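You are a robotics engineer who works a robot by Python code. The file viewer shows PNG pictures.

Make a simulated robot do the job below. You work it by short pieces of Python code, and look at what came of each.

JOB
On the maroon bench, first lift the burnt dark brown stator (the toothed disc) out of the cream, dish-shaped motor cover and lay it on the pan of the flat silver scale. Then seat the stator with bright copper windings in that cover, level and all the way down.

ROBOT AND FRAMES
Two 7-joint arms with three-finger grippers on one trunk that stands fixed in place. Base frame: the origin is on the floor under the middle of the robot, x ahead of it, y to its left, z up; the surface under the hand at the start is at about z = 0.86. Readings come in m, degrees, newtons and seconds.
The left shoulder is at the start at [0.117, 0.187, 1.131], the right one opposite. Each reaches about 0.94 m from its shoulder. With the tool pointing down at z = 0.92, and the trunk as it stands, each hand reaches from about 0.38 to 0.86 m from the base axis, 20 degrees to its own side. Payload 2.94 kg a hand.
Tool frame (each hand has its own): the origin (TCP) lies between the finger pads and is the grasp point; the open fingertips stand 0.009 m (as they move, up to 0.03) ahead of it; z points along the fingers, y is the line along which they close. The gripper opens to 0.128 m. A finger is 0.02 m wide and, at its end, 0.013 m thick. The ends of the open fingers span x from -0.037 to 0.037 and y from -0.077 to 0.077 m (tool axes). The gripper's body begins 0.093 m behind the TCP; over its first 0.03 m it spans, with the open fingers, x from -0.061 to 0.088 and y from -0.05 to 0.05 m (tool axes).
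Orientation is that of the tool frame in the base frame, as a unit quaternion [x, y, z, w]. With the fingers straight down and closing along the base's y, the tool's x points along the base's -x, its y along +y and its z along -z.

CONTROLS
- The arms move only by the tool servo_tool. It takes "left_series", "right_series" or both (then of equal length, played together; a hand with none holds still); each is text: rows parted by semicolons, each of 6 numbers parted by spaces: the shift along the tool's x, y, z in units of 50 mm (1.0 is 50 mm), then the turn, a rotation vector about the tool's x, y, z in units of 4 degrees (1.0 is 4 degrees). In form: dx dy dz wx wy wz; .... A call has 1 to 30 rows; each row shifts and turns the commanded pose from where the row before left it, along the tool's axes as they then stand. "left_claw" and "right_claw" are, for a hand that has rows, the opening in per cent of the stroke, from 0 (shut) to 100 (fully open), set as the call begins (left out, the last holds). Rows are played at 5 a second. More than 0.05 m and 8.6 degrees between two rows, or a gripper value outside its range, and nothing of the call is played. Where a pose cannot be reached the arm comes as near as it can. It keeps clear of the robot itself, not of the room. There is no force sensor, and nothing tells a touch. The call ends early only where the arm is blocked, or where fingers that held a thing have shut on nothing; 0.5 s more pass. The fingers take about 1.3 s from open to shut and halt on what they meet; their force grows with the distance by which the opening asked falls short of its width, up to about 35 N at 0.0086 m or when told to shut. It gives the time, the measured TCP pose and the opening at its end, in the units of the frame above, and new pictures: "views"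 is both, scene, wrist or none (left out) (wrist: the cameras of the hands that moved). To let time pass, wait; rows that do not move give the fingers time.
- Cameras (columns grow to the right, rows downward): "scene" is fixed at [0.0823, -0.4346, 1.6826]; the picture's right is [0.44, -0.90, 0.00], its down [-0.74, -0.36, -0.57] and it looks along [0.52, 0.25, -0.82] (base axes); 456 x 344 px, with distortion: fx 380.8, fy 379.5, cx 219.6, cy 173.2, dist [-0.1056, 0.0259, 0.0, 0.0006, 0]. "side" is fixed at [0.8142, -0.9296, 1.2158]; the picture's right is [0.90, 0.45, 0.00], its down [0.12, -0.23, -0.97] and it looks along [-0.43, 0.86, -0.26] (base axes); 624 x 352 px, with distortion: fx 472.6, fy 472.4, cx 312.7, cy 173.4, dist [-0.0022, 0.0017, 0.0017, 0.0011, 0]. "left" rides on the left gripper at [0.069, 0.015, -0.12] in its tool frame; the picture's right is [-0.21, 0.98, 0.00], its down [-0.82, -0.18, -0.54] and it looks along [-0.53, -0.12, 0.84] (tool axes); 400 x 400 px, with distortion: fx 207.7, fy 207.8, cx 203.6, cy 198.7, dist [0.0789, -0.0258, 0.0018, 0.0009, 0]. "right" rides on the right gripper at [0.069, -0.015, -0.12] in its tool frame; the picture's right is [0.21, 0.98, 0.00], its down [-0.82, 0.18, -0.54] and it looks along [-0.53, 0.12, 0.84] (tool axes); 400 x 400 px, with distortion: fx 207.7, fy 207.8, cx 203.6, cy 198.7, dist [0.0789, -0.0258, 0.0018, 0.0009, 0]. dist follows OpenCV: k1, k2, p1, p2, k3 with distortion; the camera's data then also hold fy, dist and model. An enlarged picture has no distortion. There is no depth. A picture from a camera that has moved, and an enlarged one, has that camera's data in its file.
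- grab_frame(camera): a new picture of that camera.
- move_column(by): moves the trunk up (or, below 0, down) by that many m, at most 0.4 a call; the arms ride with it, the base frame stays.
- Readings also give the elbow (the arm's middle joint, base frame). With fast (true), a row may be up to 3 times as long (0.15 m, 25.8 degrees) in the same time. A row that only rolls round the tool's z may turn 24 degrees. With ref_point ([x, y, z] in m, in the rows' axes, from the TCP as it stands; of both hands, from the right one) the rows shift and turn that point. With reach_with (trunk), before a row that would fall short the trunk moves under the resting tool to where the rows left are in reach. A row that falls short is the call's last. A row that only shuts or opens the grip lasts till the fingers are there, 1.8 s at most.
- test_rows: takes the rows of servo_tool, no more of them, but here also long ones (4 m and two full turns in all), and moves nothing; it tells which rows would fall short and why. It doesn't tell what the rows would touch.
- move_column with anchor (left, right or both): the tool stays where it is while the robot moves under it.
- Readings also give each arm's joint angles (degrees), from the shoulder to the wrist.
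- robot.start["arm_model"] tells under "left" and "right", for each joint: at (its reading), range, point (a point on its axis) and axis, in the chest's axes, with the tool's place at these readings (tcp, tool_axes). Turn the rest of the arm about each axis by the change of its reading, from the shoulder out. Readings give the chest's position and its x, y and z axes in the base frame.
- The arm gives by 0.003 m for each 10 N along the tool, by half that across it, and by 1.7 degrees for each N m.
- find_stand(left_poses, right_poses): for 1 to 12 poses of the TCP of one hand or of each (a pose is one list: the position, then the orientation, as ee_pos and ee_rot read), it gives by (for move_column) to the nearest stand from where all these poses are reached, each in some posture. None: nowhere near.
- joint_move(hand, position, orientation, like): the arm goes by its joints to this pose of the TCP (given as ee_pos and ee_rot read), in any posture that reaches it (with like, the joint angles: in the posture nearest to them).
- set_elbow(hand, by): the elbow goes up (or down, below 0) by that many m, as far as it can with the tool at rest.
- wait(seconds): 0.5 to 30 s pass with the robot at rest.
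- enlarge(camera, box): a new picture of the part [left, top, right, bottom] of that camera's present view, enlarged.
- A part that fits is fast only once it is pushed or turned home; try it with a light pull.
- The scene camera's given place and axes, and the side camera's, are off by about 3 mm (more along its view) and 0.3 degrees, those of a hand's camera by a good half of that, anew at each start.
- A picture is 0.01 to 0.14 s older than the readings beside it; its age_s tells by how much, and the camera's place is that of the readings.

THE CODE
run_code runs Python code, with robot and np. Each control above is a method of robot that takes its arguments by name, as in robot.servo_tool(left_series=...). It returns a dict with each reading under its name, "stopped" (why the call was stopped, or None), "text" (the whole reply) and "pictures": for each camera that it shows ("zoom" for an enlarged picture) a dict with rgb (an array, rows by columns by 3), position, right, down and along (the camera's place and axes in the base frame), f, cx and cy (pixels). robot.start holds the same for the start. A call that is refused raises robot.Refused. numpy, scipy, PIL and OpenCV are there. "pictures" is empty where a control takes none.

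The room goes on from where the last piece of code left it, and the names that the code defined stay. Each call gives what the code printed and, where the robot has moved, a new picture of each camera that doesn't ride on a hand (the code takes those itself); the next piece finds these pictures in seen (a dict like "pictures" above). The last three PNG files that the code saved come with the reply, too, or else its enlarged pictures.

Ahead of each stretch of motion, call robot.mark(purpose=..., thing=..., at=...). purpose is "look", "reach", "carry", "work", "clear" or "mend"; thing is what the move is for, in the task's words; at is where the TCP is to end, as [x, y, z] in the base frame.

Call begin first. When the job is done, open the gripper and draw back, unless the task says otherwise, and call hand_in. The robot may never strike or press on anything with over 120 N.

Request:
begin()

```text
The code runs in /workdir/runs/start0.
time_s: 0.0
left_ee_pos: [0.5608, -0.0642, 1.2085]
left_ee_rot: [-0.001, 1.0, 0.001, 0.0]
left_gripper_width: 0.1281
left_joint angles: [146.1, 40.5, -64.0, 73.3, -69.8, 115.2, -107.2]
left_elbow: [0.4437, 0.2135, 1.2936]
right_ee_pos: [0.4152, -0.4853, 1.1489]
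right_ee_rot: [0.0, 1.0, 0.0, 0.0]
right_gripper_width: 0.1278
right_joint angles: [-62.2, 100.2, 123.1, 95.8, 109.5, -115.2, 16.5]
right_elbow: [0.1174, -0.5391, 1.229]
trunk travel left (down, up): [-0.321, 0.226]
chest position: [0.0697, -0.0004, 1.1171]
chest axes: [[0.8338, -0.0002, -0.5521], [0.0002, 1.0, 0.0], [0.5521, -0.0001, 0.8338]]
at 0 s; pictures: scene, side
```

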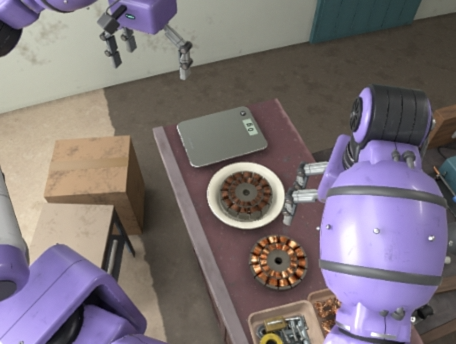

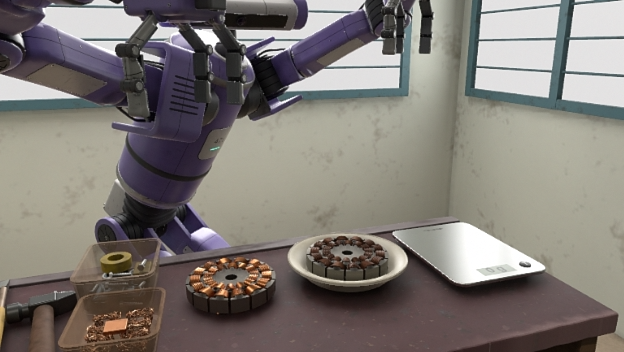

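```python
import os, json
from PIL import Image
print(robot.start.keys())
print(robot.start['text'])
print(robot.start['arm_model'])
for k,p in robot.start['pictures'].items():
    print(k,{a:b for a,b in p.items() if a!='rgb'})
z1=robot.enlarge(camera='scene',box=[190,145,300,245])
z2=robot.enlarge(camera='side',box=[275,210,420,305])
z3=robot.enlarge(camera='side',box=[170,235,295,330])
for z in (z1,z2,z3):
    p=z['pictures']['zoom']; print(p['rgb'].shape,{a:b for a,b in p.items() if a!='rgb'})
```

```text
dict_keys(['stopped', 'text', 'time_s', 'left_ee_pos', 'left_ee_rot', 'left_gripper_width', 'left_joint angles', 'left_elbow', 'right_ee_pos', 'right_ee_rot', 'right_gripper_width', 'right_joint angles', 'right_elbow', 'trunk travel left (down, up)', 'chest position', 'chest axes', 'pictures', 'arm_model'])
time_s: 0.0
left_ee_pos: [0.5608, -0.0642, 1.2085]
left_ee_rot: [-0.001, 1.0, 0.001, 0.0]
left_gripper_width: 0.1281
left_joint angles: [146.1, 40.5, -64.0, 73.3, -69.8, 115.2, -107.2]
left_elbow: [0.4437, 0.2135, 1.2936]
right_ee_pos: [0.4152, -0.4853, 1.1489]
right_ee_rot: [0.0, 1.0, 0.0, 0.0]
right_gripper_width: 0.1278
right_joint angles: [-62.2, 100.2, 123.1, 95.8, 109.5, -115.2, 16.5]
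right_elbow: [0.1174, -0.5391, 1.229]
trunk travel left (down, up): [-0.321, 0.226]
chest position: [0.0697, -0.0004, 1.1171]
chest axes: [[0.8338, -0.0002, -0.5521], [0.0002, 1.0, 0.0], [0.5521, -0.0001, 0.8338]]
{'left': {'at': [146.07, 40.53, -64.01, 73.34, -69.8, 115.16, -107.25], 'range': [[-66.0, 170.0], [-23.0, 147.0], [-147.0, 147.0], [2.0, 144.0], [-164.0, 164.0], [-115.0, 115.0], [-172.0, 172.0]], 'point': [[0.02, 0.1256, 0.0], [0.032, 0.1869, 0.0377], [0.088, 0.2037, 0.13], [0.2134, 0.2131, 0.3537], [0.2291, 0.1333, 0.4307], [0.2266, -0.0642, 0.5456], [0.2569, -0.0642, 0.4997]], 'axis': [[0.0, -0.9553, -0.2955], [-0.8297, -0.165, 0.5332], [-0.5125, -0.1534, -0.8449], [0.8427, -0.2787, -0.4606], [0.011, 0.8643, -0.5029], [0.7961, 0.2968, 0.5274], [-0.5523, 0.0002, 0.8337]], 'slides': [False, False, False, False, False, False, False], 'tcp': [0.358, -0.0642, 0.3472], 'tool_axes': [[-0.8336, -0.0002, -0.5523], [-0.0001, 1.0, -0.0003], [0.5523, -0.0002, -0.8337]]}, 'right': {'at': [-62.18, 100.22, 123.1, 95.75, 109.54, -115.17, 16.47], 'range': [[-66.0, 170.0], [-23.0, 147.0], [-147.0, 147.0], [2.0, 144.0], [-164.0, 164.0], [-115.0, 115.0], [-172.0, 172.0]], 'point': [[0.02, -0.1256, 0.0], [0.0009, -0.1952, 0.011], [-0.0108, -0.3006, 0.0371], [-0.0231, -0.5415, 0.125], [0.0276, -0.5434, 0.2248], [0.1393, -0.4849, 0.4154], [0.1697, -0.4849, 0.3695]], 'axis': [[0.0, -0.9553, 0.2955], [-0.4666, 0.2614, 0.845], [-0.1074, -0.965, 0.2392], [-0.8704, 0.2075, 0.4465], [0.4889, 0.2562, 0.8339], [0.2358, -0.9591, 0.1564], [0.5522, -0.0002, -0.8337]], 'slides': [False, False, False, False, False, False, False], 'tcp': [0.2708, -0.4849, 0.2169], 'tool_axes': [[-0.8337, 0.0006, -0.5522], [0.0006, 1.0, 0.0002], [0.5522, -0.0002, -0.8337]]}}
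scene {'position': array([ 0.0823, -0.4346,  1.6826]), 'right': array([ 0.4354, -0.9002,  0.    ]), 'down': array([-0.7379, -0.3569, -0.5729]), 'along': array([ 0.5157,  0.2494, -0.8197]), 'f': 380.8, 'cx': 219.6, 'cy': 173.2, 'fy': 379.5, 'dist': array([-0.1056,  0.0259,  0.    ,  0.0006,  0.    ]), 'model': 'radial', 'age_s': 0.028}
right {'position': array([ 0.3452, -0.5007,  1.2694]), 'right': array([-0.2143,  0.9768, -0.0022]), 'down': array([0.8209, 0.1814, 0.5415]), 'along': array([ 0.5293,  0.1143, -0.8407]), 'f': 207.7, 'cx': 203.6, 'cy': 198.7, 'fy': 207.8, 'dist': array([ 0.0789, -0.0258,  0.0018,  0.0009,  0.    ]), 'model': 'radial', 'age_s': 0.038}
left {'position': array([ 0.4906, -0.0488,  1.3304]), 'right': array([ 2.138e-01,  9.769e-01, -9.000e-04]), 'down': array([ 0.8213, -0.1793,  0.5417]), 'along': array([ 0.5291, -0.1165, -0.8405]), 'f': 207.7, 'cx': 203.6, 'cy': 198.7, 'fy': 207.8, 'dist': array([ 0.0789, -0.0258,  0.0018,  0.0009,  0.    ]), 'model': 'radial', 'age_s': 0.048}
side {'position': array([ 0.8142, -0.9296,  1.2158]), 'right': array([0.8952, 0.4456, 0.    ]), 'down': array([ 0.1157, -0.2323, -0.9657]), 'along': array([-0.4304,  0.8645, -0.2595]), 'f': 472.6, 'cx': 312.7, 'cy': 173.4, 'fy': 472.4, 'dist': array([-0.0022,  0.0017,  0.0017,  0.0011,  0.    ]), 'model': 'radial', 'age_s': 0.04}
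(347, 456, 3) {'position': array([ 0.0823, -0.4346,  1.6826]), 'right': array([ 0.4354, -0.9002,  0.    ]), 'down': array([-0.7379, -0.3569, -0.5729]), 'along': array([ 0.5157,  0.2494, -0.8197]), 'f': 1306.6, 'cx': 140.0, 'cy': 97.4, 'age_s': 0.028}
(350, 624, 3) {'position': array([ 0.8142, -0.9296,  1.2158]), 'right': array([0.8952, 0.4456, 0.    ]), 'down': array([ 0.1157, -0.2323, -0.9657]), 'along': array([-0.4304,  0.8645, -0.2595]), 'f': 1742.6, 'cx': 183.8, 'cy': -134.7, 'age_s': 0.04}
(350, 624, 3) {'position': array([ 0.8142, -0.9296,  1.2158]), 'right': array([0.8952, 0.4456, 0.    ]), 'down': array([ 0.1157, -0.2323, -0.9657]), 'along': array([-0.4304,  0.8645, -0.2595]), 'f': 1742.6, 'cx': 607.8, 'cy': -227.1, 'age_s': 0.04}
at 0 s; pictures: 002_zoom.png, 003_zoom.png, 004_zoom.png
```

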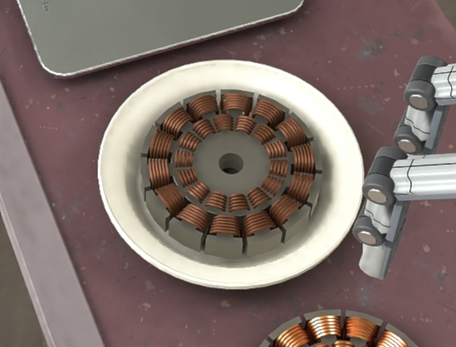

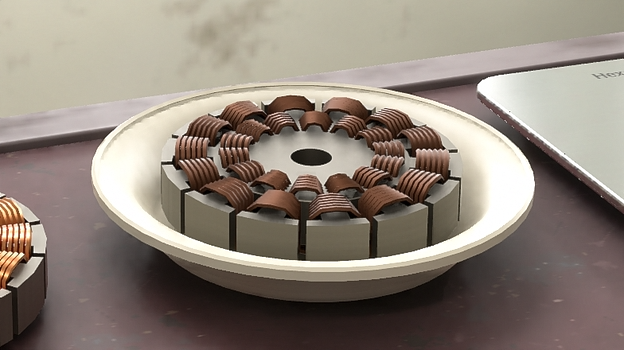

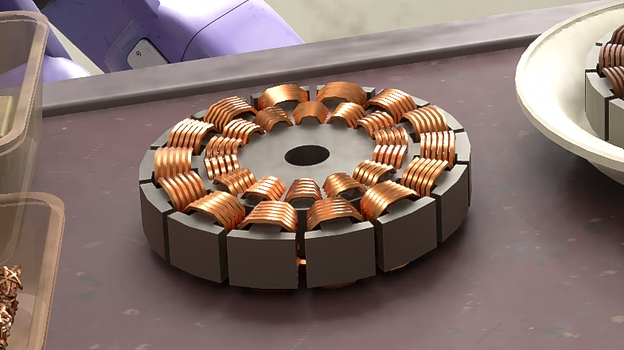

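```python
P0=robot.start['pictures']
def save(p,name,s=1):
    im=Image.fromarray(np.asarray(p['rgb']).astype('uint8'))
    if s!=1: im=im.resize((int(im.width*s),int(im.height*s)),Image.LANCZOS)
    im.save(name)
save(P0['right'],'r.png',2); save(P0['left'],'l.png',2); save(P0['scene'],'s.png',2)
```

```text
at 0 s; pictures: r.png, l.png, s.png
```

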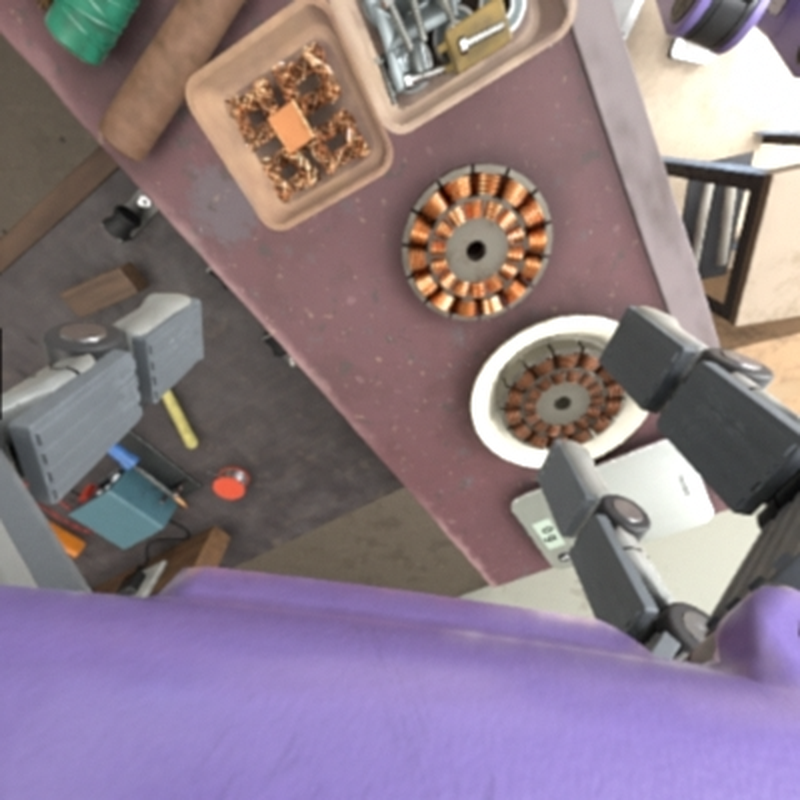

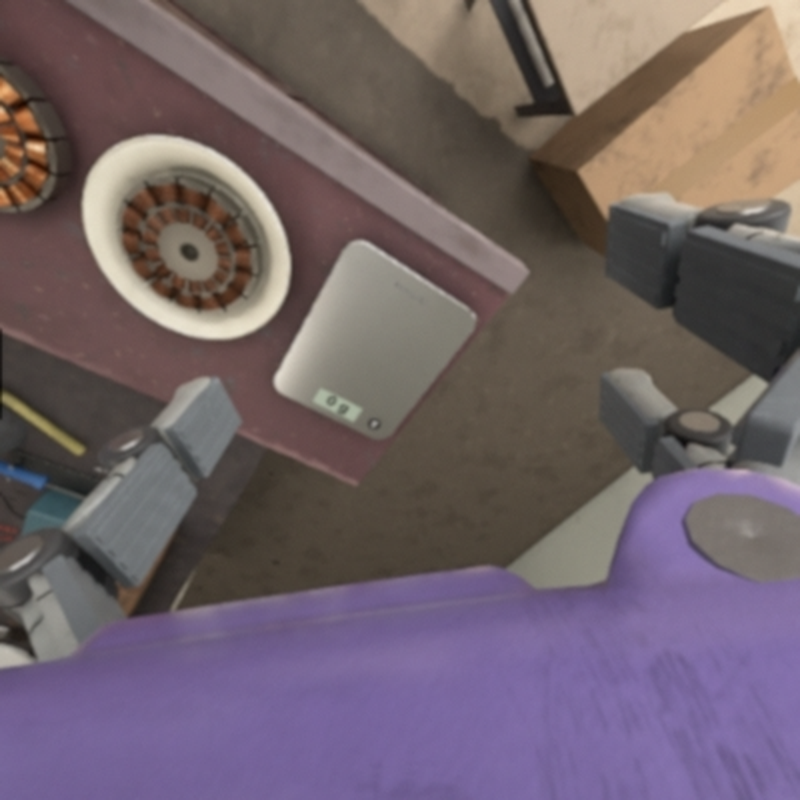

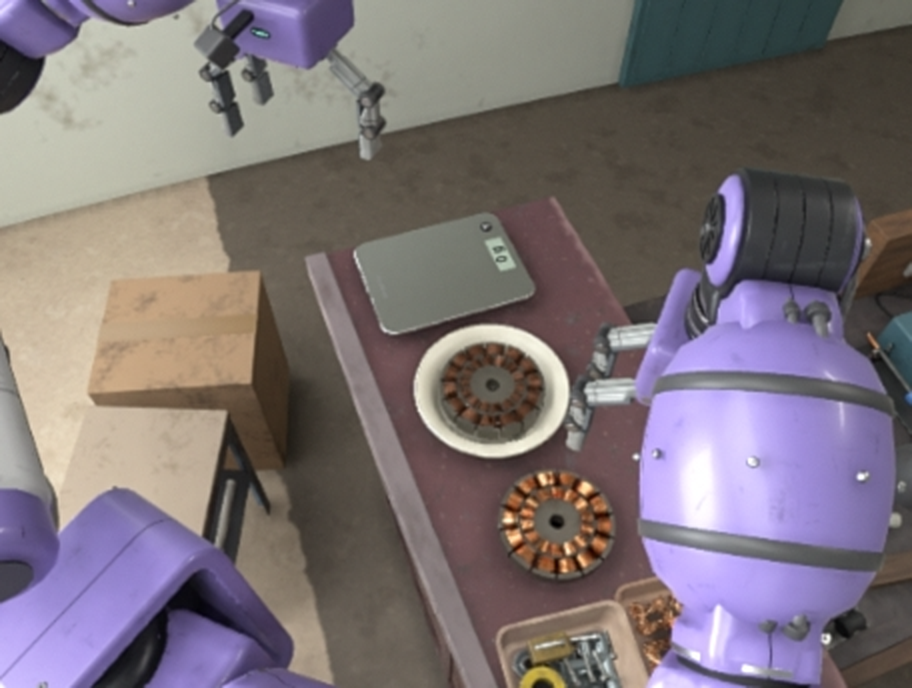

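```python
import cv2
def Z(cam,box):
    return robot.enlarge(camera=cam,box=box)['pictures']['zoom']
def ray(p,u,v):
    fy=p.get('fy',p['f'])
    if 'dist' in p and p['dist'] is not None:
        K=np.array([[p['f'],0,p['cx']],[0,fy,p['cy']],[0,0,1.]])
        x,y=cv2.undistortPoints(np.array([[[u,v]]],float),K,np.array(p['dist'],float))[0,0]
    else: x,y=(u-p['cx'])/p['f'],(v-p['cy'])/fy
    d=np.array(p['right'])*x+np.array(p['down'])*y+np.array(p['along'])
    return np.array(p['position']),d/np.linalg.norm(d)
def proj(p,X):
    X=np.atleast_2d(X)-np.array(p['position'])
    c=np.stack([X@p['right'],X@p['down'],X@p['along']],1)
    fy=p.get('fy',p['f'])
    K=np.array([[p['f'],0,p['cx']],[0,fy,p['cy']],[0,0,1.]])
    d=np.array(p['dist'],float) if 'dist' in p and p['dist'] is not None else np.zeros(5)
    return cv2.projectPoints(c,np.zeros(3),np.zeros(3),K,d)[0][:,0]
def tri(obs):
    A=np.zeros((3,3));b=np.zeros(3);R=[]
    for p,u,v in obs:
        o,d=ray(p,u,v);M=np.eye(3)-np.outer(d,d);A+=M;b+=M@o;R.append((M,o))
    X=np.linalg.solve(A,b)
    return X,[round(float(np.linalg.norm(M@(X-o))),4) for M,o in R]
def onz(p,u,v,z):
    o,d=ray(p,u,v);return o+d*(z-o[2])/d[2]
zs_old=z1['pictures']['zoom'];zd_old=z2['pictures']['zoom'];zd_new=z3['pictures']['zoom']
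zr_old=Z('right',[225,145,335,255]); zl_old=Z('left',[30,55,155,180]); zr_new=Z('right',[190,70,290,170])
for p in (zr_old,zl_old,zr_new): print(p['rgb'].shape,p['f'])
save(zr_old,'a.png',2);save(zl_old,'b.png',2);save(zr_new,'c.png',2)
```

```text
(400, 400, 3) 760.6
(400, 400, 3) 684.5
(400, 400, 3) 841.6
at 0 s; pictures: a.png, b.png, c.png
```

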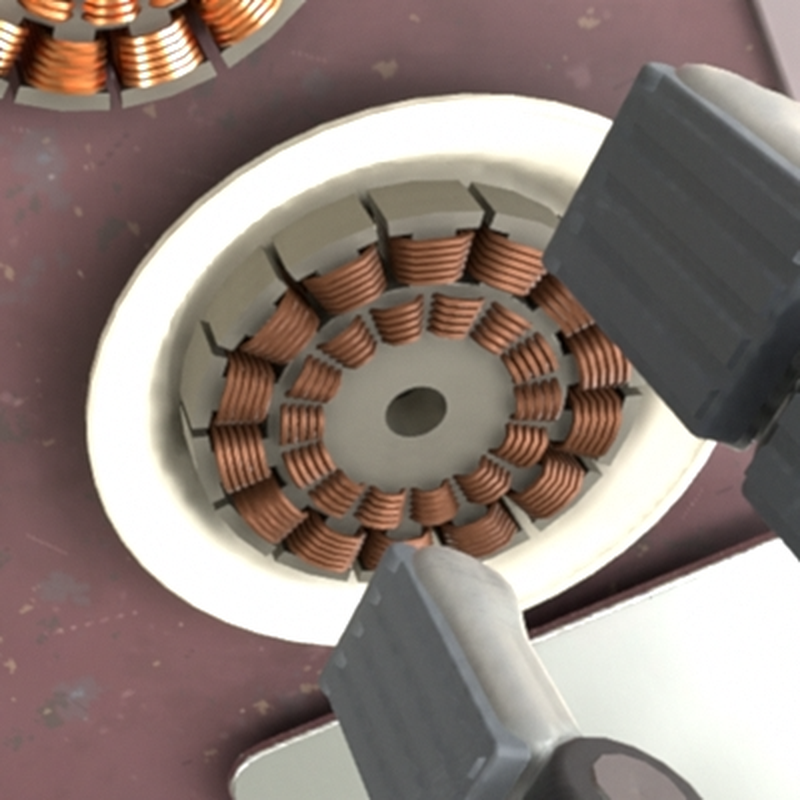

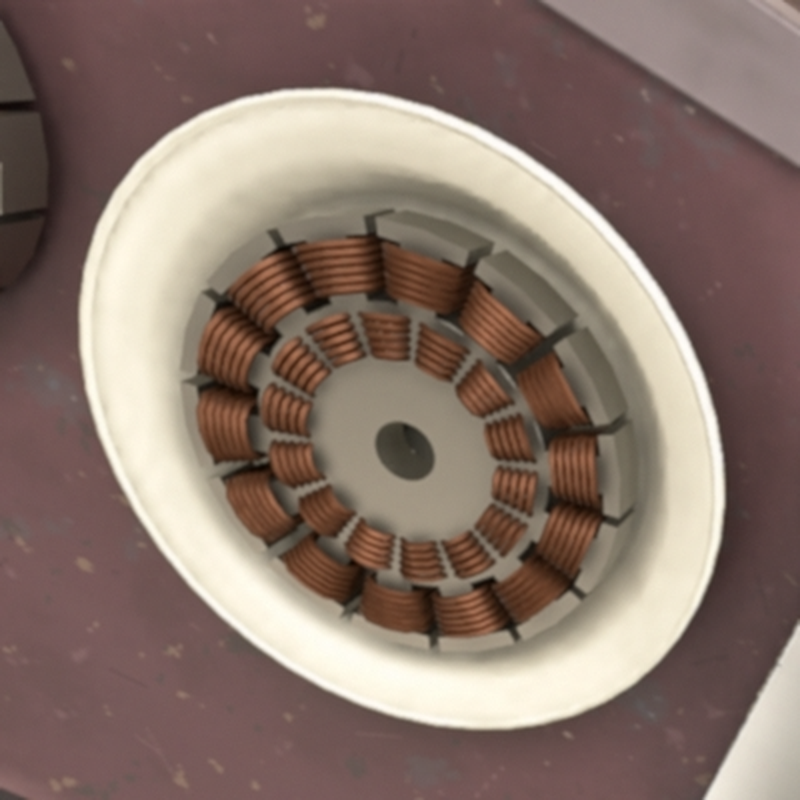

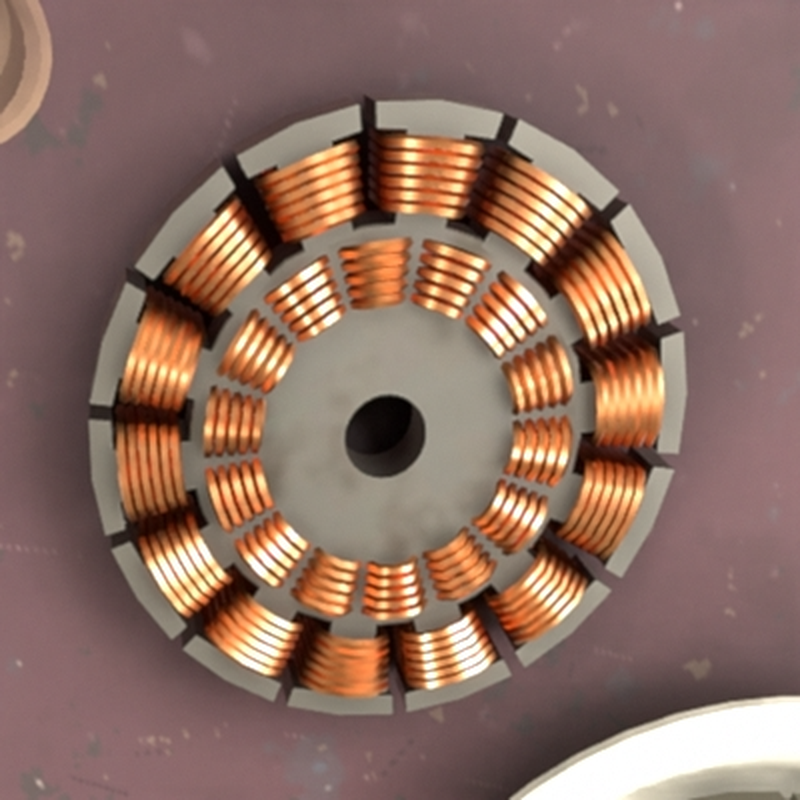

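```python
h=lambda x:(x+0.5)/2-0.5
Co,e=tri([(zs_old,230.5,163.5),(zd_old,311,157),(zr_old,h(416),h(411)),(zl_old,h(404.5),h(451))]);print(Co,e)
print(tri([(zr_old,h(416),h(411)),(zl_old,h(404.5),h(451))]))
print(tri([(zs_old,230.5,163.5),(zd_old,311,157)]))
zs_new=Z('scene',[240,225,320,297])
zs_sc=Z('scene',[168,95,280,175])
zd_sc=Z('side',[385,205,555,300])
save(zs_new,'a.png',2);save(zs_sc,'b.png',2);save(zd_sc,'c.png',2)
```

```text
[ 0.55151106 -0.28262765  0.89717121] [0.0044, 0.002, 0.0046, 0.0029]
(array([ 0.55060225, -0.28609178,  0.89447741]), [0.0015, 0.0015])
(array([ 0.55251365, -0.27853517,  0.8967799 ]), [0.0007, 0.0007])
at 0 s; pictures: a.png, b.png, c.png
```

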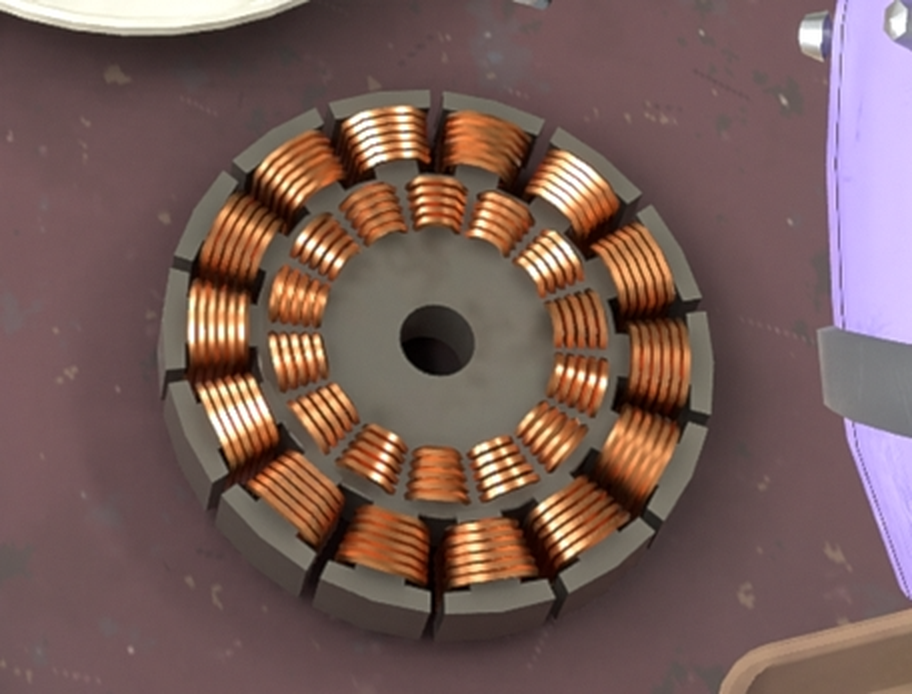

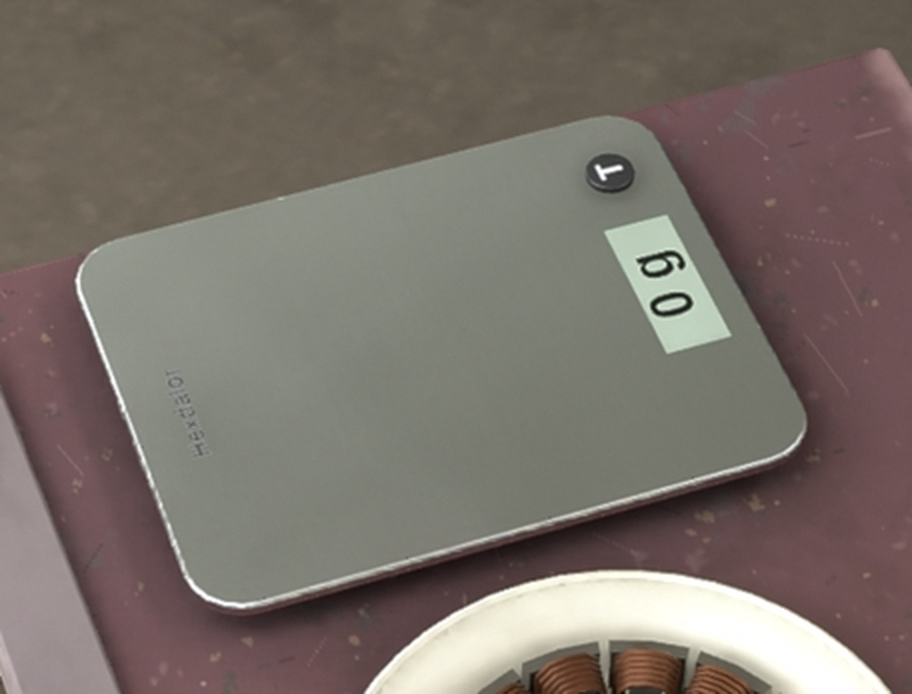

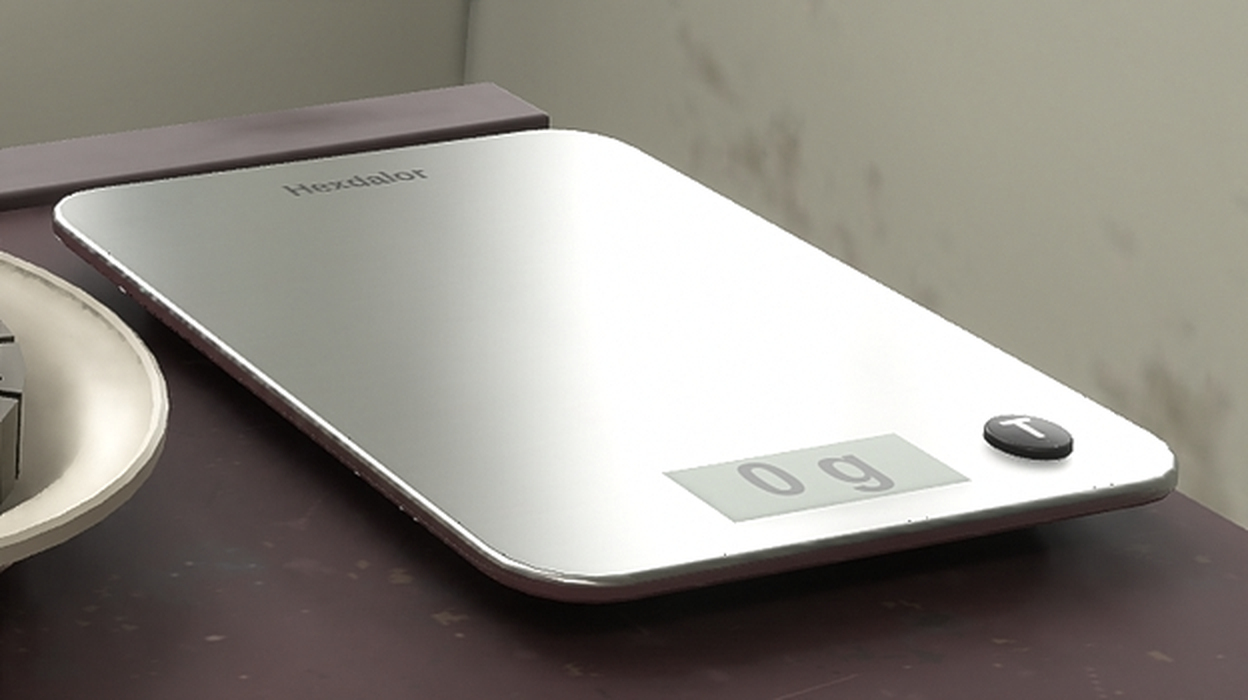

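```python
zl_sc=Z('left',[130,112,245,227]); zr_sc=Z('right',[250,225,320,295]); zl_new=Z('left',[0,20,90,110])
save(zl_sc,'a.png',2);save(zr_sc,'b.png',2);save(zl_new,'c.png',2)
Cn,e=tri([(zs_new,h(437),h(340.5)),(zd_new,307,155),(zr_new,h(385.5),h(436))]);print(Cn,e)
```

```text
[ 0.4241843  -0.41717414  0.88698696] [0.0049, 0.0009, 0.0057]
at 0 s; pictures: a.png, b.png, c.png
```

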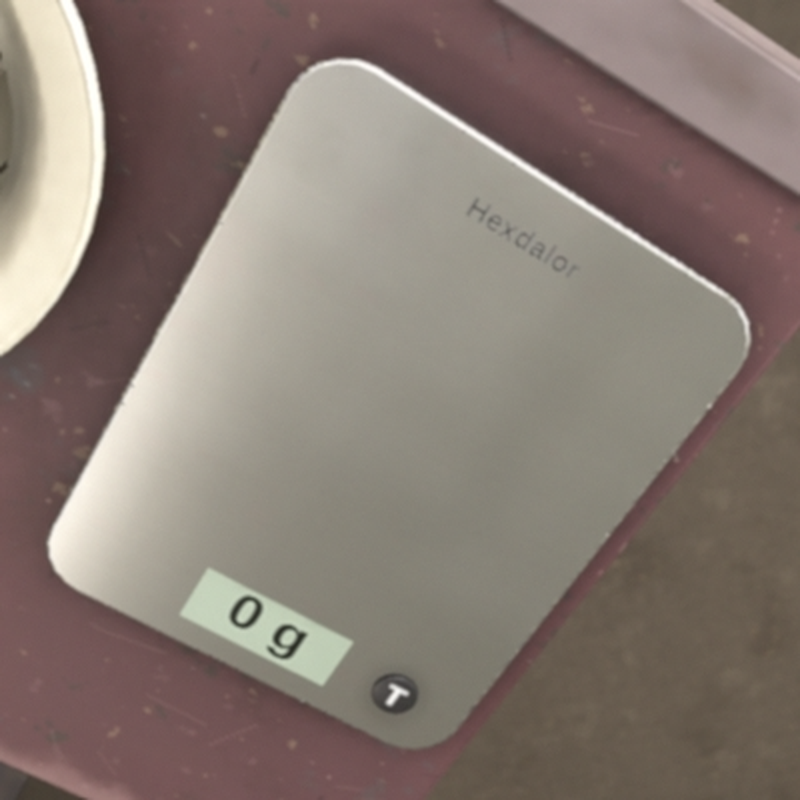

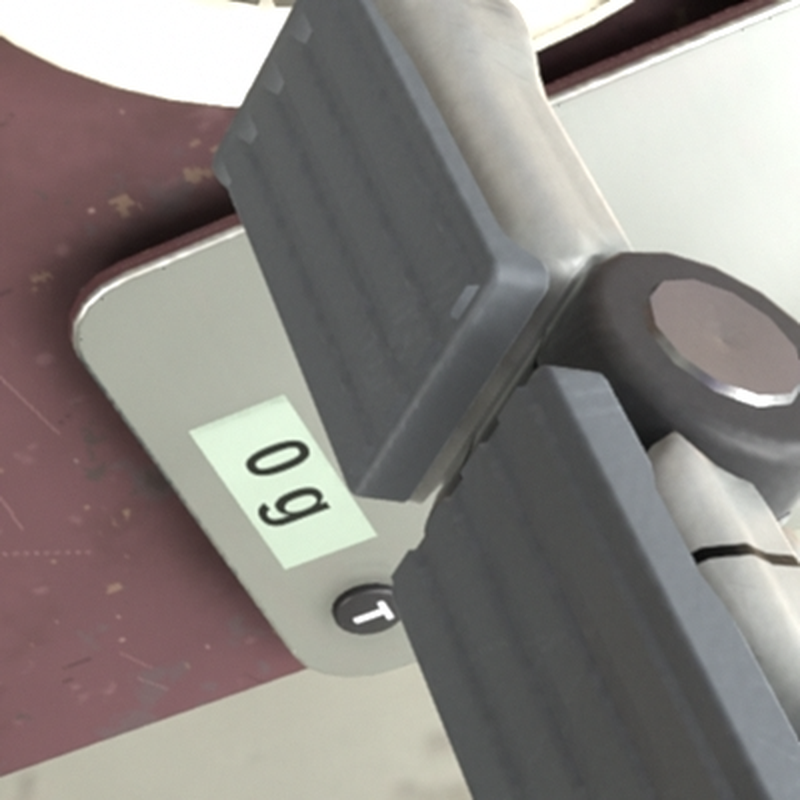

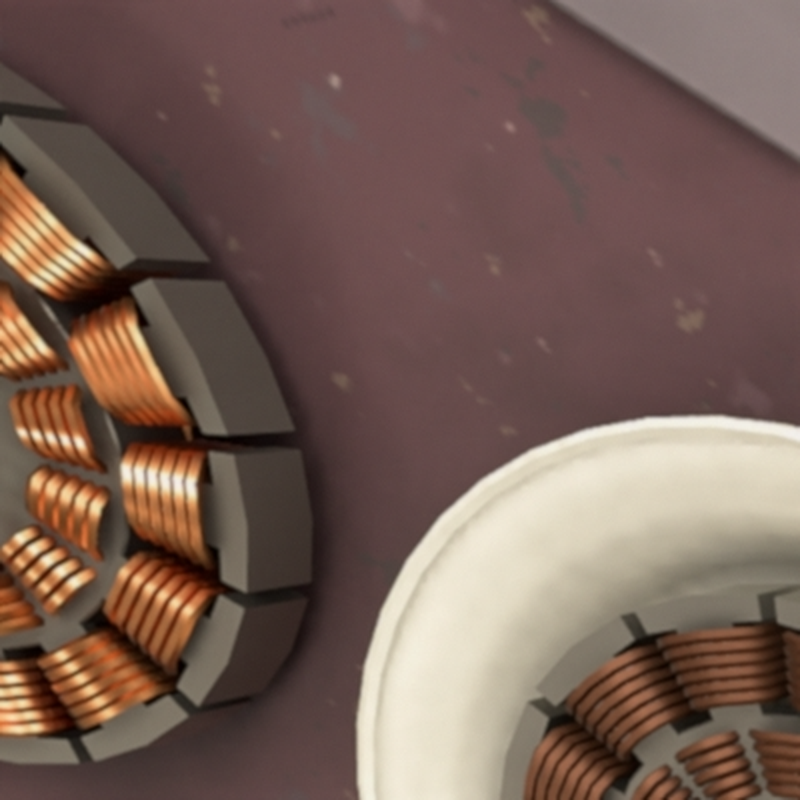

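```python
from scipy.spatial.transform import Rotation as Rot
from scipy.optimize import least_squares
H=lambda p,u,v:(p,h(u),h(v))
OBS={
'old':[('scene',zs_old,230.5,163.5),('side',zd_old,311,157),('right',*H(zr_old,416,411)),('left',*H(zl_old,404.5,451))],
'new':[('scene',*H(zs_new,437,340.5)),('side',zd_new,307,155),('right',*H(zr_new,385.5,436))],
'dTL':[('scene',*H(zs_sc,667,353)),('side',*H(zd_sc,662,472)),('left',*H(zl_sc,208,567)),('right',*H(zr_sc,285,395))],
'dTR':[('scene',*H(zs_sc,604,231)),('side',*H(zd_sc,893,432)),('left',*H(zl_sc,354,641)),('right',*H(zr_sc,377,537))],
'dBR':[('scene',*H(zs_sc,668,214)),('side',*H(zd_sc,972,480)),('left',*H(zl_sc,325,686)),('right',*H(zr_sc,285,570))],
'dBL':[('scene',*H(zs_sc,732,336)),('side',*H(zd_sc,735,522)),('left',*H(zl_sc,180,614)),('right',*H(zr_sc,189,432))],
'H':[('scene',*H(zs_sc,199,451)),('side',*H(zd_sc,295,189)),('left',*H(zl_sc,476,208))],
}
cams=['scene','side','left','right']
def corr(p,c):
    q=dict(p);R=np.array([p['right'],p['down'],p['along']]).T
    q['position']=np.array(p['position'])+R@c[:3]
    R2=R@Rot.from_rotvec(c[3:]).as_matrix()
    q['right'],q['down'],q['along']=R2.T
    return q
def BA(OBS,cams):
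    names=list(OBS)
    X0=np.array([tri([o[1:] for o in OBS[n]])[0] for n in names])
    nc=len(cams)
    def res(x):
        C=x[:6*nc].reshape(nc,6);X=x[6*nc:].reshape(-1,3);r=[]
        for i,c in enumerate(cams):
            s=1 if c in('scene','side') else 0.6
            r+=list(C[i]/(s*np.array([.002,.002,.004,.0035,.0035,.0035])))
        for n,Xi in zip(names,X):
            for c,p,u,v in OBS[n]:
                r+=list((proj(corr(p,C[cams.index(c)]),Xi)[0]-[u,v])/0.6)
        return np.array(r)
    s=least_squares(res,np.r_[np.zeros(6*nc),X0.ravel()],x_scale=0.001)
    cov=np.linalg.inv(s.jac.T@s.jac);sd=np.sqrt(np.diag(cov))
    print('cost',s.cost)
    return dict(zip(cams,s.x[:6*nc].reshape(nc,6))),dict(zip(names,s.x[6*nc:].reshape(-1,3))),sd[6*nc:].reshape(-1,3),s
np.set_printoptions(precision=4,suppress=True,linewidth=150)
CC,XX,sd,s=BA(OBS,cams)
for k in CC: print(k,CC[k][:3]*1000,np.degrees(CC[k][3:]))
for k,d in zip(XX,sd): print(k,XX[k],d)
print(s.fun[24:])
for p in (zr_old,zr_new,zr_sc,P0['right'],zl_old,zl_sc,P0['left']): print(p['position'],p['along'])
```

```text
cost 14.520375063227467
scene [ 1.5949  1.8043 -8.7622] [-0.1279  0.1537 -0.0092]
side [-1.9677  0.3014 -1.7498] [-0.0705 -0.0759  0.1447]
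left [-0.446   0.6148  2.592 ] [-0.0886 -0.0643  0.0392]
right [1.9027 0.7304 1.8577] [ 0.0067  0.1886 -0.1032]
old [ 0.5509 -0.2845  0.8966] [0.0012 0.001  0.0019]
new [ 0.4225 -0.4197  0.8872] [0.0011 0.001  0.0019]
dTL [ 0.7383 -0.2166  0.8789] [0.0016 0.0012 0.002 ]
dTR [ 0.7807 -0.1743  0.8789] [0.0017 0.0012 0.002 ]
dBR [ 0.7979 -0.1912  0.8788] [0.0017 0.0012 0.002 ]
dBL [ 0.7553 -0.2337  0.8789] [0.0016 0.0011 0.002 ]
H [ 0.6302 -0.0919  0.8789] [0.0014 0.0013 0.0022]
[ 0.441  -0.1955 -0.5781  0.115   0.2169  0.2687  0.4576  0.0905  0.0873  0.7215  0.3276 -0.1921 -0.0154  0.2884  0.005  -0.1445 -0.7228 -0.0012
  0.9817  0.6165 -0.4809  0.0531  0.1988 -0.0268  0.4068 -0.2248 -0.42    0.3378  0.4085 -0.697  -0.795   0.3257  0.854  -0.0172 -1.5703 -0.6471
  0.4017  0.1056 -0.2231 -0.395  -0.3992  0.2895  0.0868  0.2914 -0.0742  0.1342  0.3957 -0.4141 -0.0341  0.0609  0.1346 -0.4631]
[ 0.3452 -0.5007  1.2694] [ 0.5293  0.1143 -0.8407]
[ 0.3452 -0.5007  1.2694] [ 0.5293  0.1143 -0.8407]
[ 0.3452 -0.5007  1.2694] [ 0.5293  0.1143 -0.8407]
[ 0.3452 -0.5007  1.2694] [ 0.5293  0.1143 -0.8407]
[ 0.4906 -0.0488  1.3304] [ 0.5291 -0.1165 -0.8405]
[ 0.4906 -0.0488  1.3304] [ 0.5291 -0.1165 -0.8405]
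[ 0.4906 -0.0488  1.3304] [ 0.5291 -0.1165 -0.8405]
at 0 s; pictures: none, as the robot has not moved
```

```python
cs=lambda p:corr(p,CC['scene']);cd=lambda p:corr(p,CC['side']);cl=lambda p:corr(p,CC['left']);cr=lambda p:corr(p,CC['right'])
Co=XX['old'];Cn=XX['new']
def pol(p,pts,C,z=None,hh=True):
    for u,v in pts:
        X=onz(p,h(u) if hh else u,h(v) if hh else v,C[2] if z is None else z);d=X-C
        print((u,v),X,'r=%.4f a=%.1f'%(np.hypot(d[0],d[1]),np.degrees(np.arctan2(d[1],d[0]))))
print('new slots')
pol(cr(zr_new),[(89,411),(109,542),(179,645),(281,703),(399,713),(517,670),(617,583),(677,461),(682,325),(623,200),(510,119),(368,105),(228,163),(131,279)],Cn)
print('old slots')
pol(cl(zl_old),[(181,383),(206,478),(267,558),(347,617),(436,646),(518,640),(585,597),(207,292),(276,231)],Co)
# circle fit of rim
def fitcirc(obs,x0):
    def res(x):
        r=[]
        for p,pts in obs:
            t=np.linspace(0,2*np.pi,1441)
            c=proj(p,np.stack([x[0]+x[3]*np.cos(t),x[1]+x[3]*np.sin(t),x[2]+0*t],1)).astype(np.float32)
            for u,v in pts: r.append(cv2.pointPolygonTest(c,(float(u),float(v)),True))
        return np.array(r)
    s=least_squares(res,x0,diff_step=1e-3,x_scale=0.001);return s.x,s.fun
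hp=lambda L:[(h(u),h(v)) for u,v in L]
rim,f=fitcirc([(cs(zs_old),[(98,170),(230,60),(364,178),(235,288)]),(cd(zd_old),[(92,170),(310,82),(534,180),(320,268)]),(cl(zl_old),hp([(79,320),(315,88),(725,495),(490,729)])),(cr(zr_old),hp([(87,420),(475,94),(200,612)]))],[Co[0],Co[1],0.89,0.085])
print(rim,f)
def circ(C,r,z,n=200):
    t=np.linspace(0,2*np.pi,n);return np.stack([C[0]+r*np.cos(t),C[1]+r*np.sin(t),z+0*t],1)
def overlay(p,curves,name,s=2):
    im=cv2.resize(np.asarray(p['rgb']).astype('uint8'),None,fx=s,fy=s,interpolation=cv2.INTER_CUBIC)
    cols=[(255,0,0),(0,255,0),(0,0,255),(255,255,0),(0,255,255),(255,0,255)]
    for i,c in enumerate(curves):
        q=((proj(p,c)+.5)*s-.5)
        cv2.polylines(im,[np.round(q*16).astype(np.int32)],False,cols[i%6],1,cv2.LINE_AA,4)
    Image.fromarray(im).save(name)
```

```text
new slots
(89, 411) [ 0.4314 -0.4844  0.8872] r=0.0653 a=-82.1
(109, 542) [ 0.4585 -0.474   0.8872] r=0.0651 a=-56.4
(179, 645) [ 0.4786 -0.4526  0.8872] r=0.0650 a=-30.4
(281, 703) [ 0.4873 -0.4253  0.8872] r=0.0650 a=-4.9
(399, 713) [ 0.4836 -0.3969  0.8872] r=0.0652 a=20.5
(517, 670) [ 0.4671 -0.373   0.8872] r=0.0647 a=46.3
(617, 583) [ 0.4423 -0.3577  0.8872] r=0.0651 a=72.3
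(677, 461) [ 0.4135 -0.3551  0.8872] r=0.0652 a=97.9
(682, 325) [ 0.3868 -0.3653  0.8872] r=0.0651 a=123.2
(623, 200) [ 0.367  -0.3866  0.8872] r=0.0647 a=149.1
(510, 119) [ 0.3582 -0.4142  0.8872] r=0.0646 a=175.0
(368, 105) [ 0.362  -0.4426  0.8872] r=0.0647 a=-159.3
(228, 163) [ 0.378  -0.4672  0.8872] r=0.0650 a=-133.1
(131, 279) [ 0.4035 -0.4815  0.8872] r=0.0646 a=-107.1
old slots
(181, 383) [ 0.5182 -0.3405  0.8966] r=0.0648 a=-120.3
(206, 478) [ 0.5451 -0.349   0.8966] r=0.0648 a=-95.1
(267, 558) [ 0.5721 -0.3441  0.8966] r=0.0633 a=-70.4
(347, 617) [ 0.5956 -0.3291  0.8966] r=0.0632 a=-44.9
(436, 646) [ 0.6111 -0.3052  0.8966] r=0.0637 a=-19.0
(518, 640) [ 0.615  -0.2776  0.8966] r=0.0645 a=6.1
(585, 597) [ 0.606  -0.2497  0.8966] r=0.0652 a=32.2
(207, 292) [ 0.4973 -0.3187  0.8966] r=0.0636 a=-147.4
(276, 231) [ 0.4872 -0.2906  0.8966] r=0.0639 a=-174.5
[ 0.5507 -0.2842  0.8931  0.0954] [ 1.3039  1.0532 -0.1674 -1.5541  1.5152  1.184   0.0429  2.6602  0.407   0.4761 -1.5619  0.1118 -1.1189 -2.4197 -1.2501]
at 0 s; pictures: none, as the robot has not moved
```

```python
zd_g=Z('side',[105,25,265,125]); zs_g=Z('scene',[270,150,350,230]); zd_gl=Z('side',[350,0,460,62])
save(zd_g,'a.png',2);save(zs_g,'b.png',2);save(zd_gl,'c.png',2)
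```

```text
at 0 s; pictures: a.png, b.png, c.png
```

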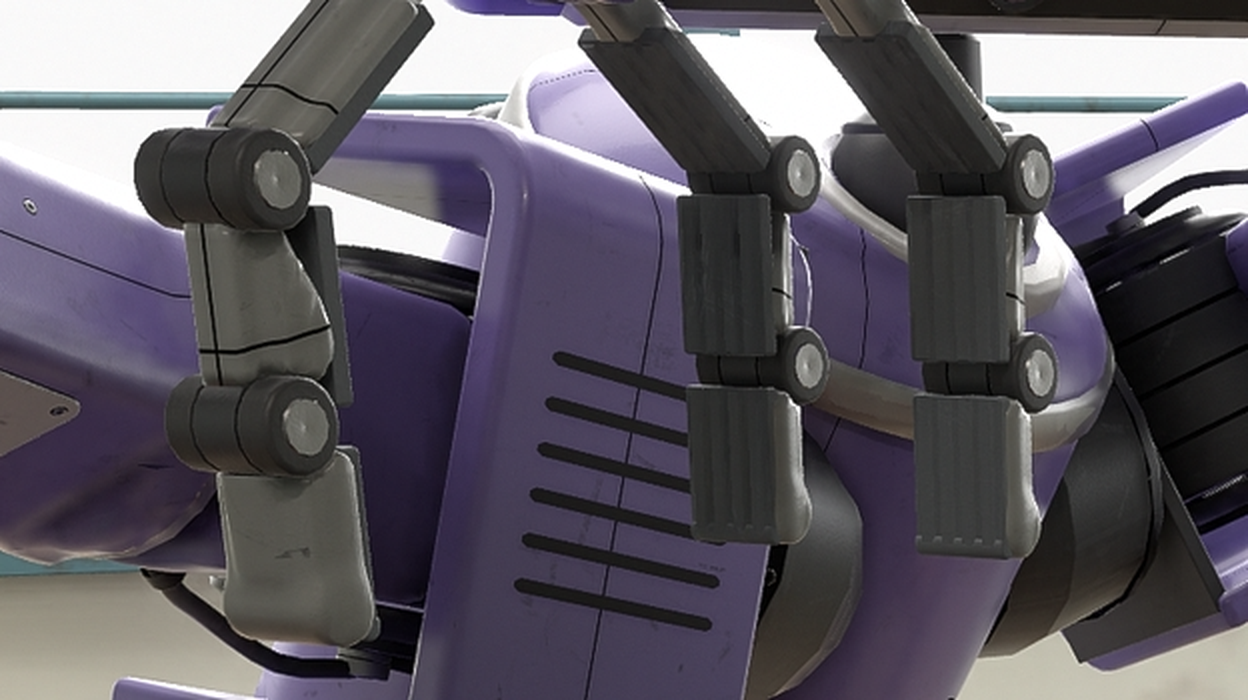

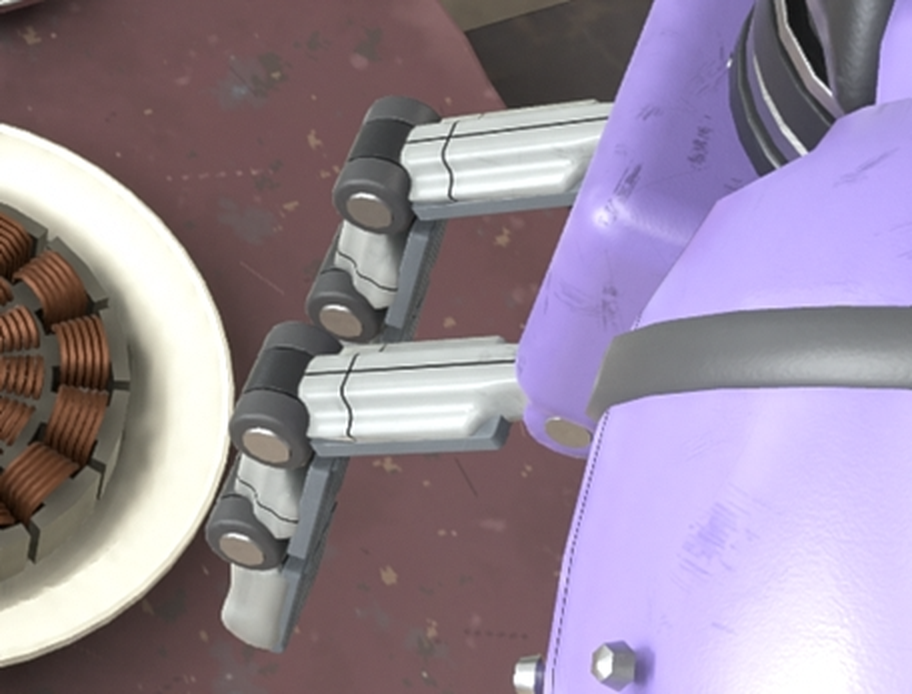

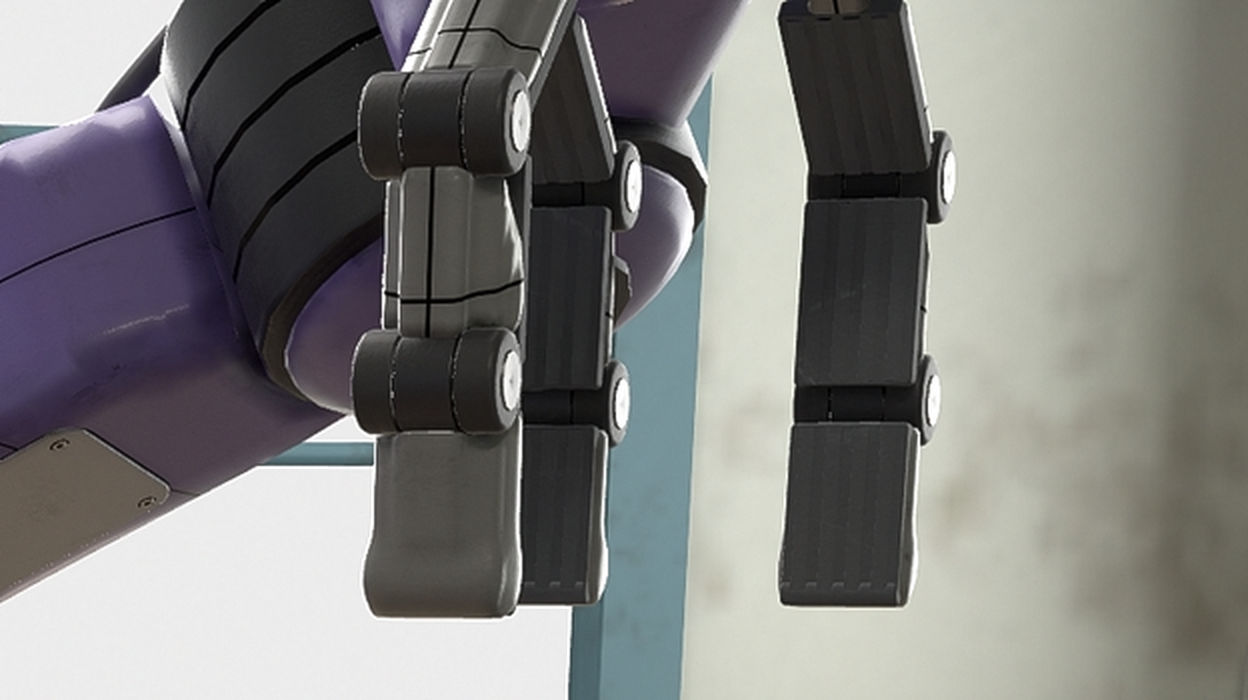

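```python
zr_t=Z('right',[40,130,125,215]); zr_f=Z('right',[255,140,395,280]); zs_gl=Z('scene',[90,0,205,90])
save(zr_t,'a.png',2);save(zr_f,'b.png',2);save(zs_gl,'c.png',2)
```

```text
at 0 s; pictures: a.png, b.png, c.png
```

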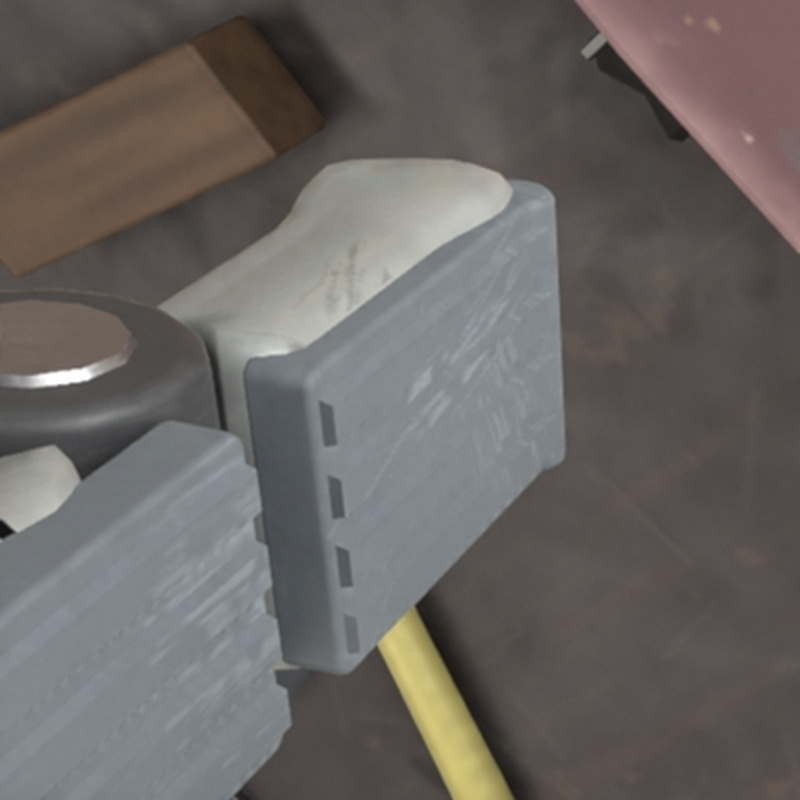

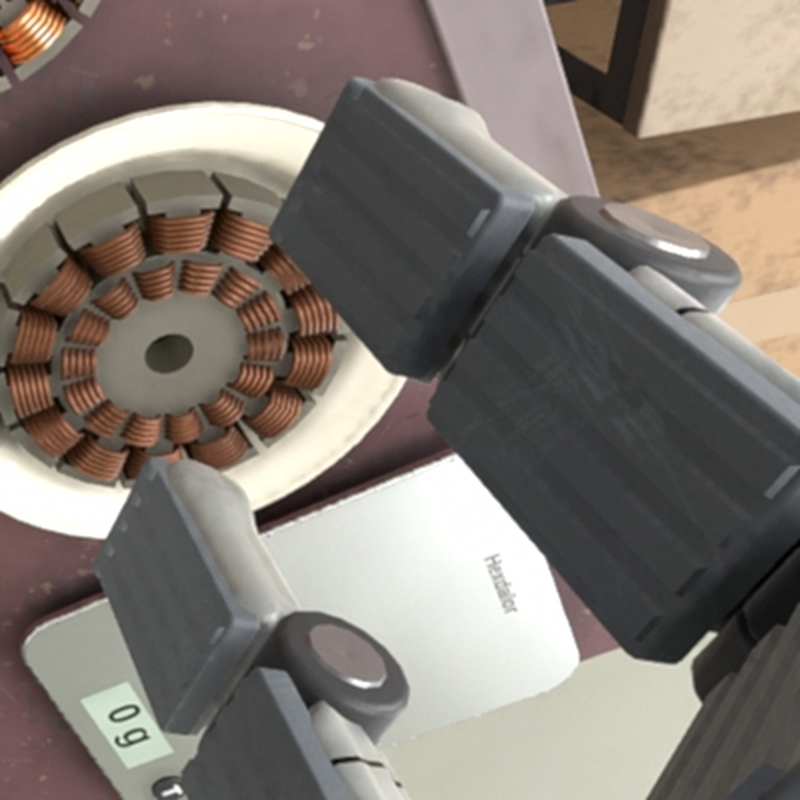

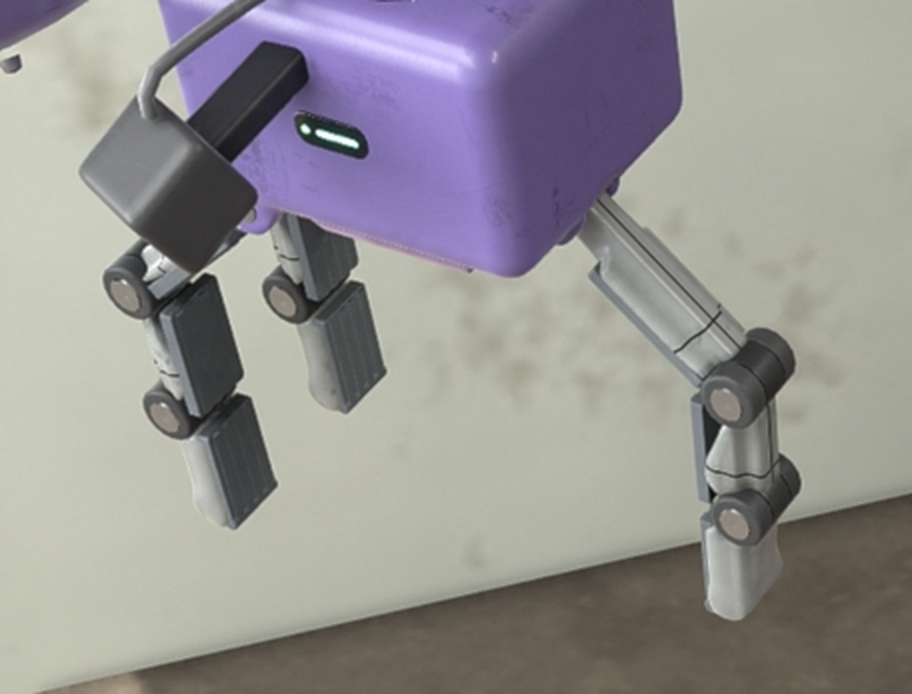

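```python
S=robot.start
def pose(r,hand): return np.array(r[hand+'_ee_pos'],float),Rot.from_quat(r[hand+'_ee_rot'])
pr,Rr=pose(S,'right')
print(S['right_ee_rot'],S['left_ee_rot'])
T=lambda X:Rr.inv().apply(X-pr)
print('cam in tool',T(P0['right']['position']),Rr.inv().apply(P0['right']['along']),Rr.inv().apply(P0['right']['right']))
for nm,a,b in [('f1 tip outer',(694,541),(354,78)),('f1 tip inner',(782,541),(270,235)),('f1 top outer',(687,386),(503,198)),('f1 top inner',(779,389),(390,371)),
               ('f2 tip inner',(917,555),(153,460)),('f2 tip outer',(1007,557),(94,567)),('f2 top inner',(914,395),(233,615)),('f2 top outer',(1007,398),(166,731)),
               ('thumb tip -x',(379,637),None)]:
    if b is None: X,e=tri([H(cd(zd_g),*a),H(cr(zr_t),566,460)])
    else: X,e=tri([H(cd(zd_g),*a),H(cr(zr_f),*b)])
    print(nm,T(X),e)
def pads(p,R,w=0.128,zt=0.009):
    out=[]
    for x0,x1,y in[(-.01,.01,-w/2),(.017,.037,w/2),(-.037,-.017,w/2)]:
        out.append(p+R.apply([[x0,y,zt],[x1,y,zt],[x1,y,zt-.028],[x0,y,zt-.028],[x0,y,zt]]))
    return out
overlay(cd(zd_g),pads(pr,Rr),'a.png');overlay(cr(zr_f),pads(pr,Rr),'b.png');overlay(cr(zr_t),pads(pr,Rr),'c.png')
```

```text
[0.0, 1.0, 0.0, 0.0] [-0.001, 1.0, 0.001, 0.0]
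cam in tool [ 0.07   -0.0154 -0.1205] [-0.5293  0.1143  0.8407] [0.2143 0.9768 0.0022]
f1 tip outer [0.0377 0.064  0.0068] [0.0003, 0.0003]
f1 tip inner [0.0172 0.0645 0.0064] [0.0007, 0.0007]
f1 top outer [ 0.0375  0.0644 -0.023 ] [0.0001, 0.0001]
f1 top inner [ 0.0171  0.0658 -0.0222] [0.0011, 0.0011]
f2 tip inner [-0.0164  0.0639  0.0066] [0.0005, 0.0005]
f2 tip outer [-0.0366  0.0639  0.0064] [0.0001, 0.0001]
f2 top inner [-0.0163  0.0646 -0.0225] [0.0005, 0.0005]
f2 top outer [-0.0366  0.0655 -0.0224] [0.0006, 0.0006]
thumb tip -x [-0.0091 -0.0658  0.0062] [0.0005, 0.0005]
at 0 s; pictures: a.png, b.png, c.png
```

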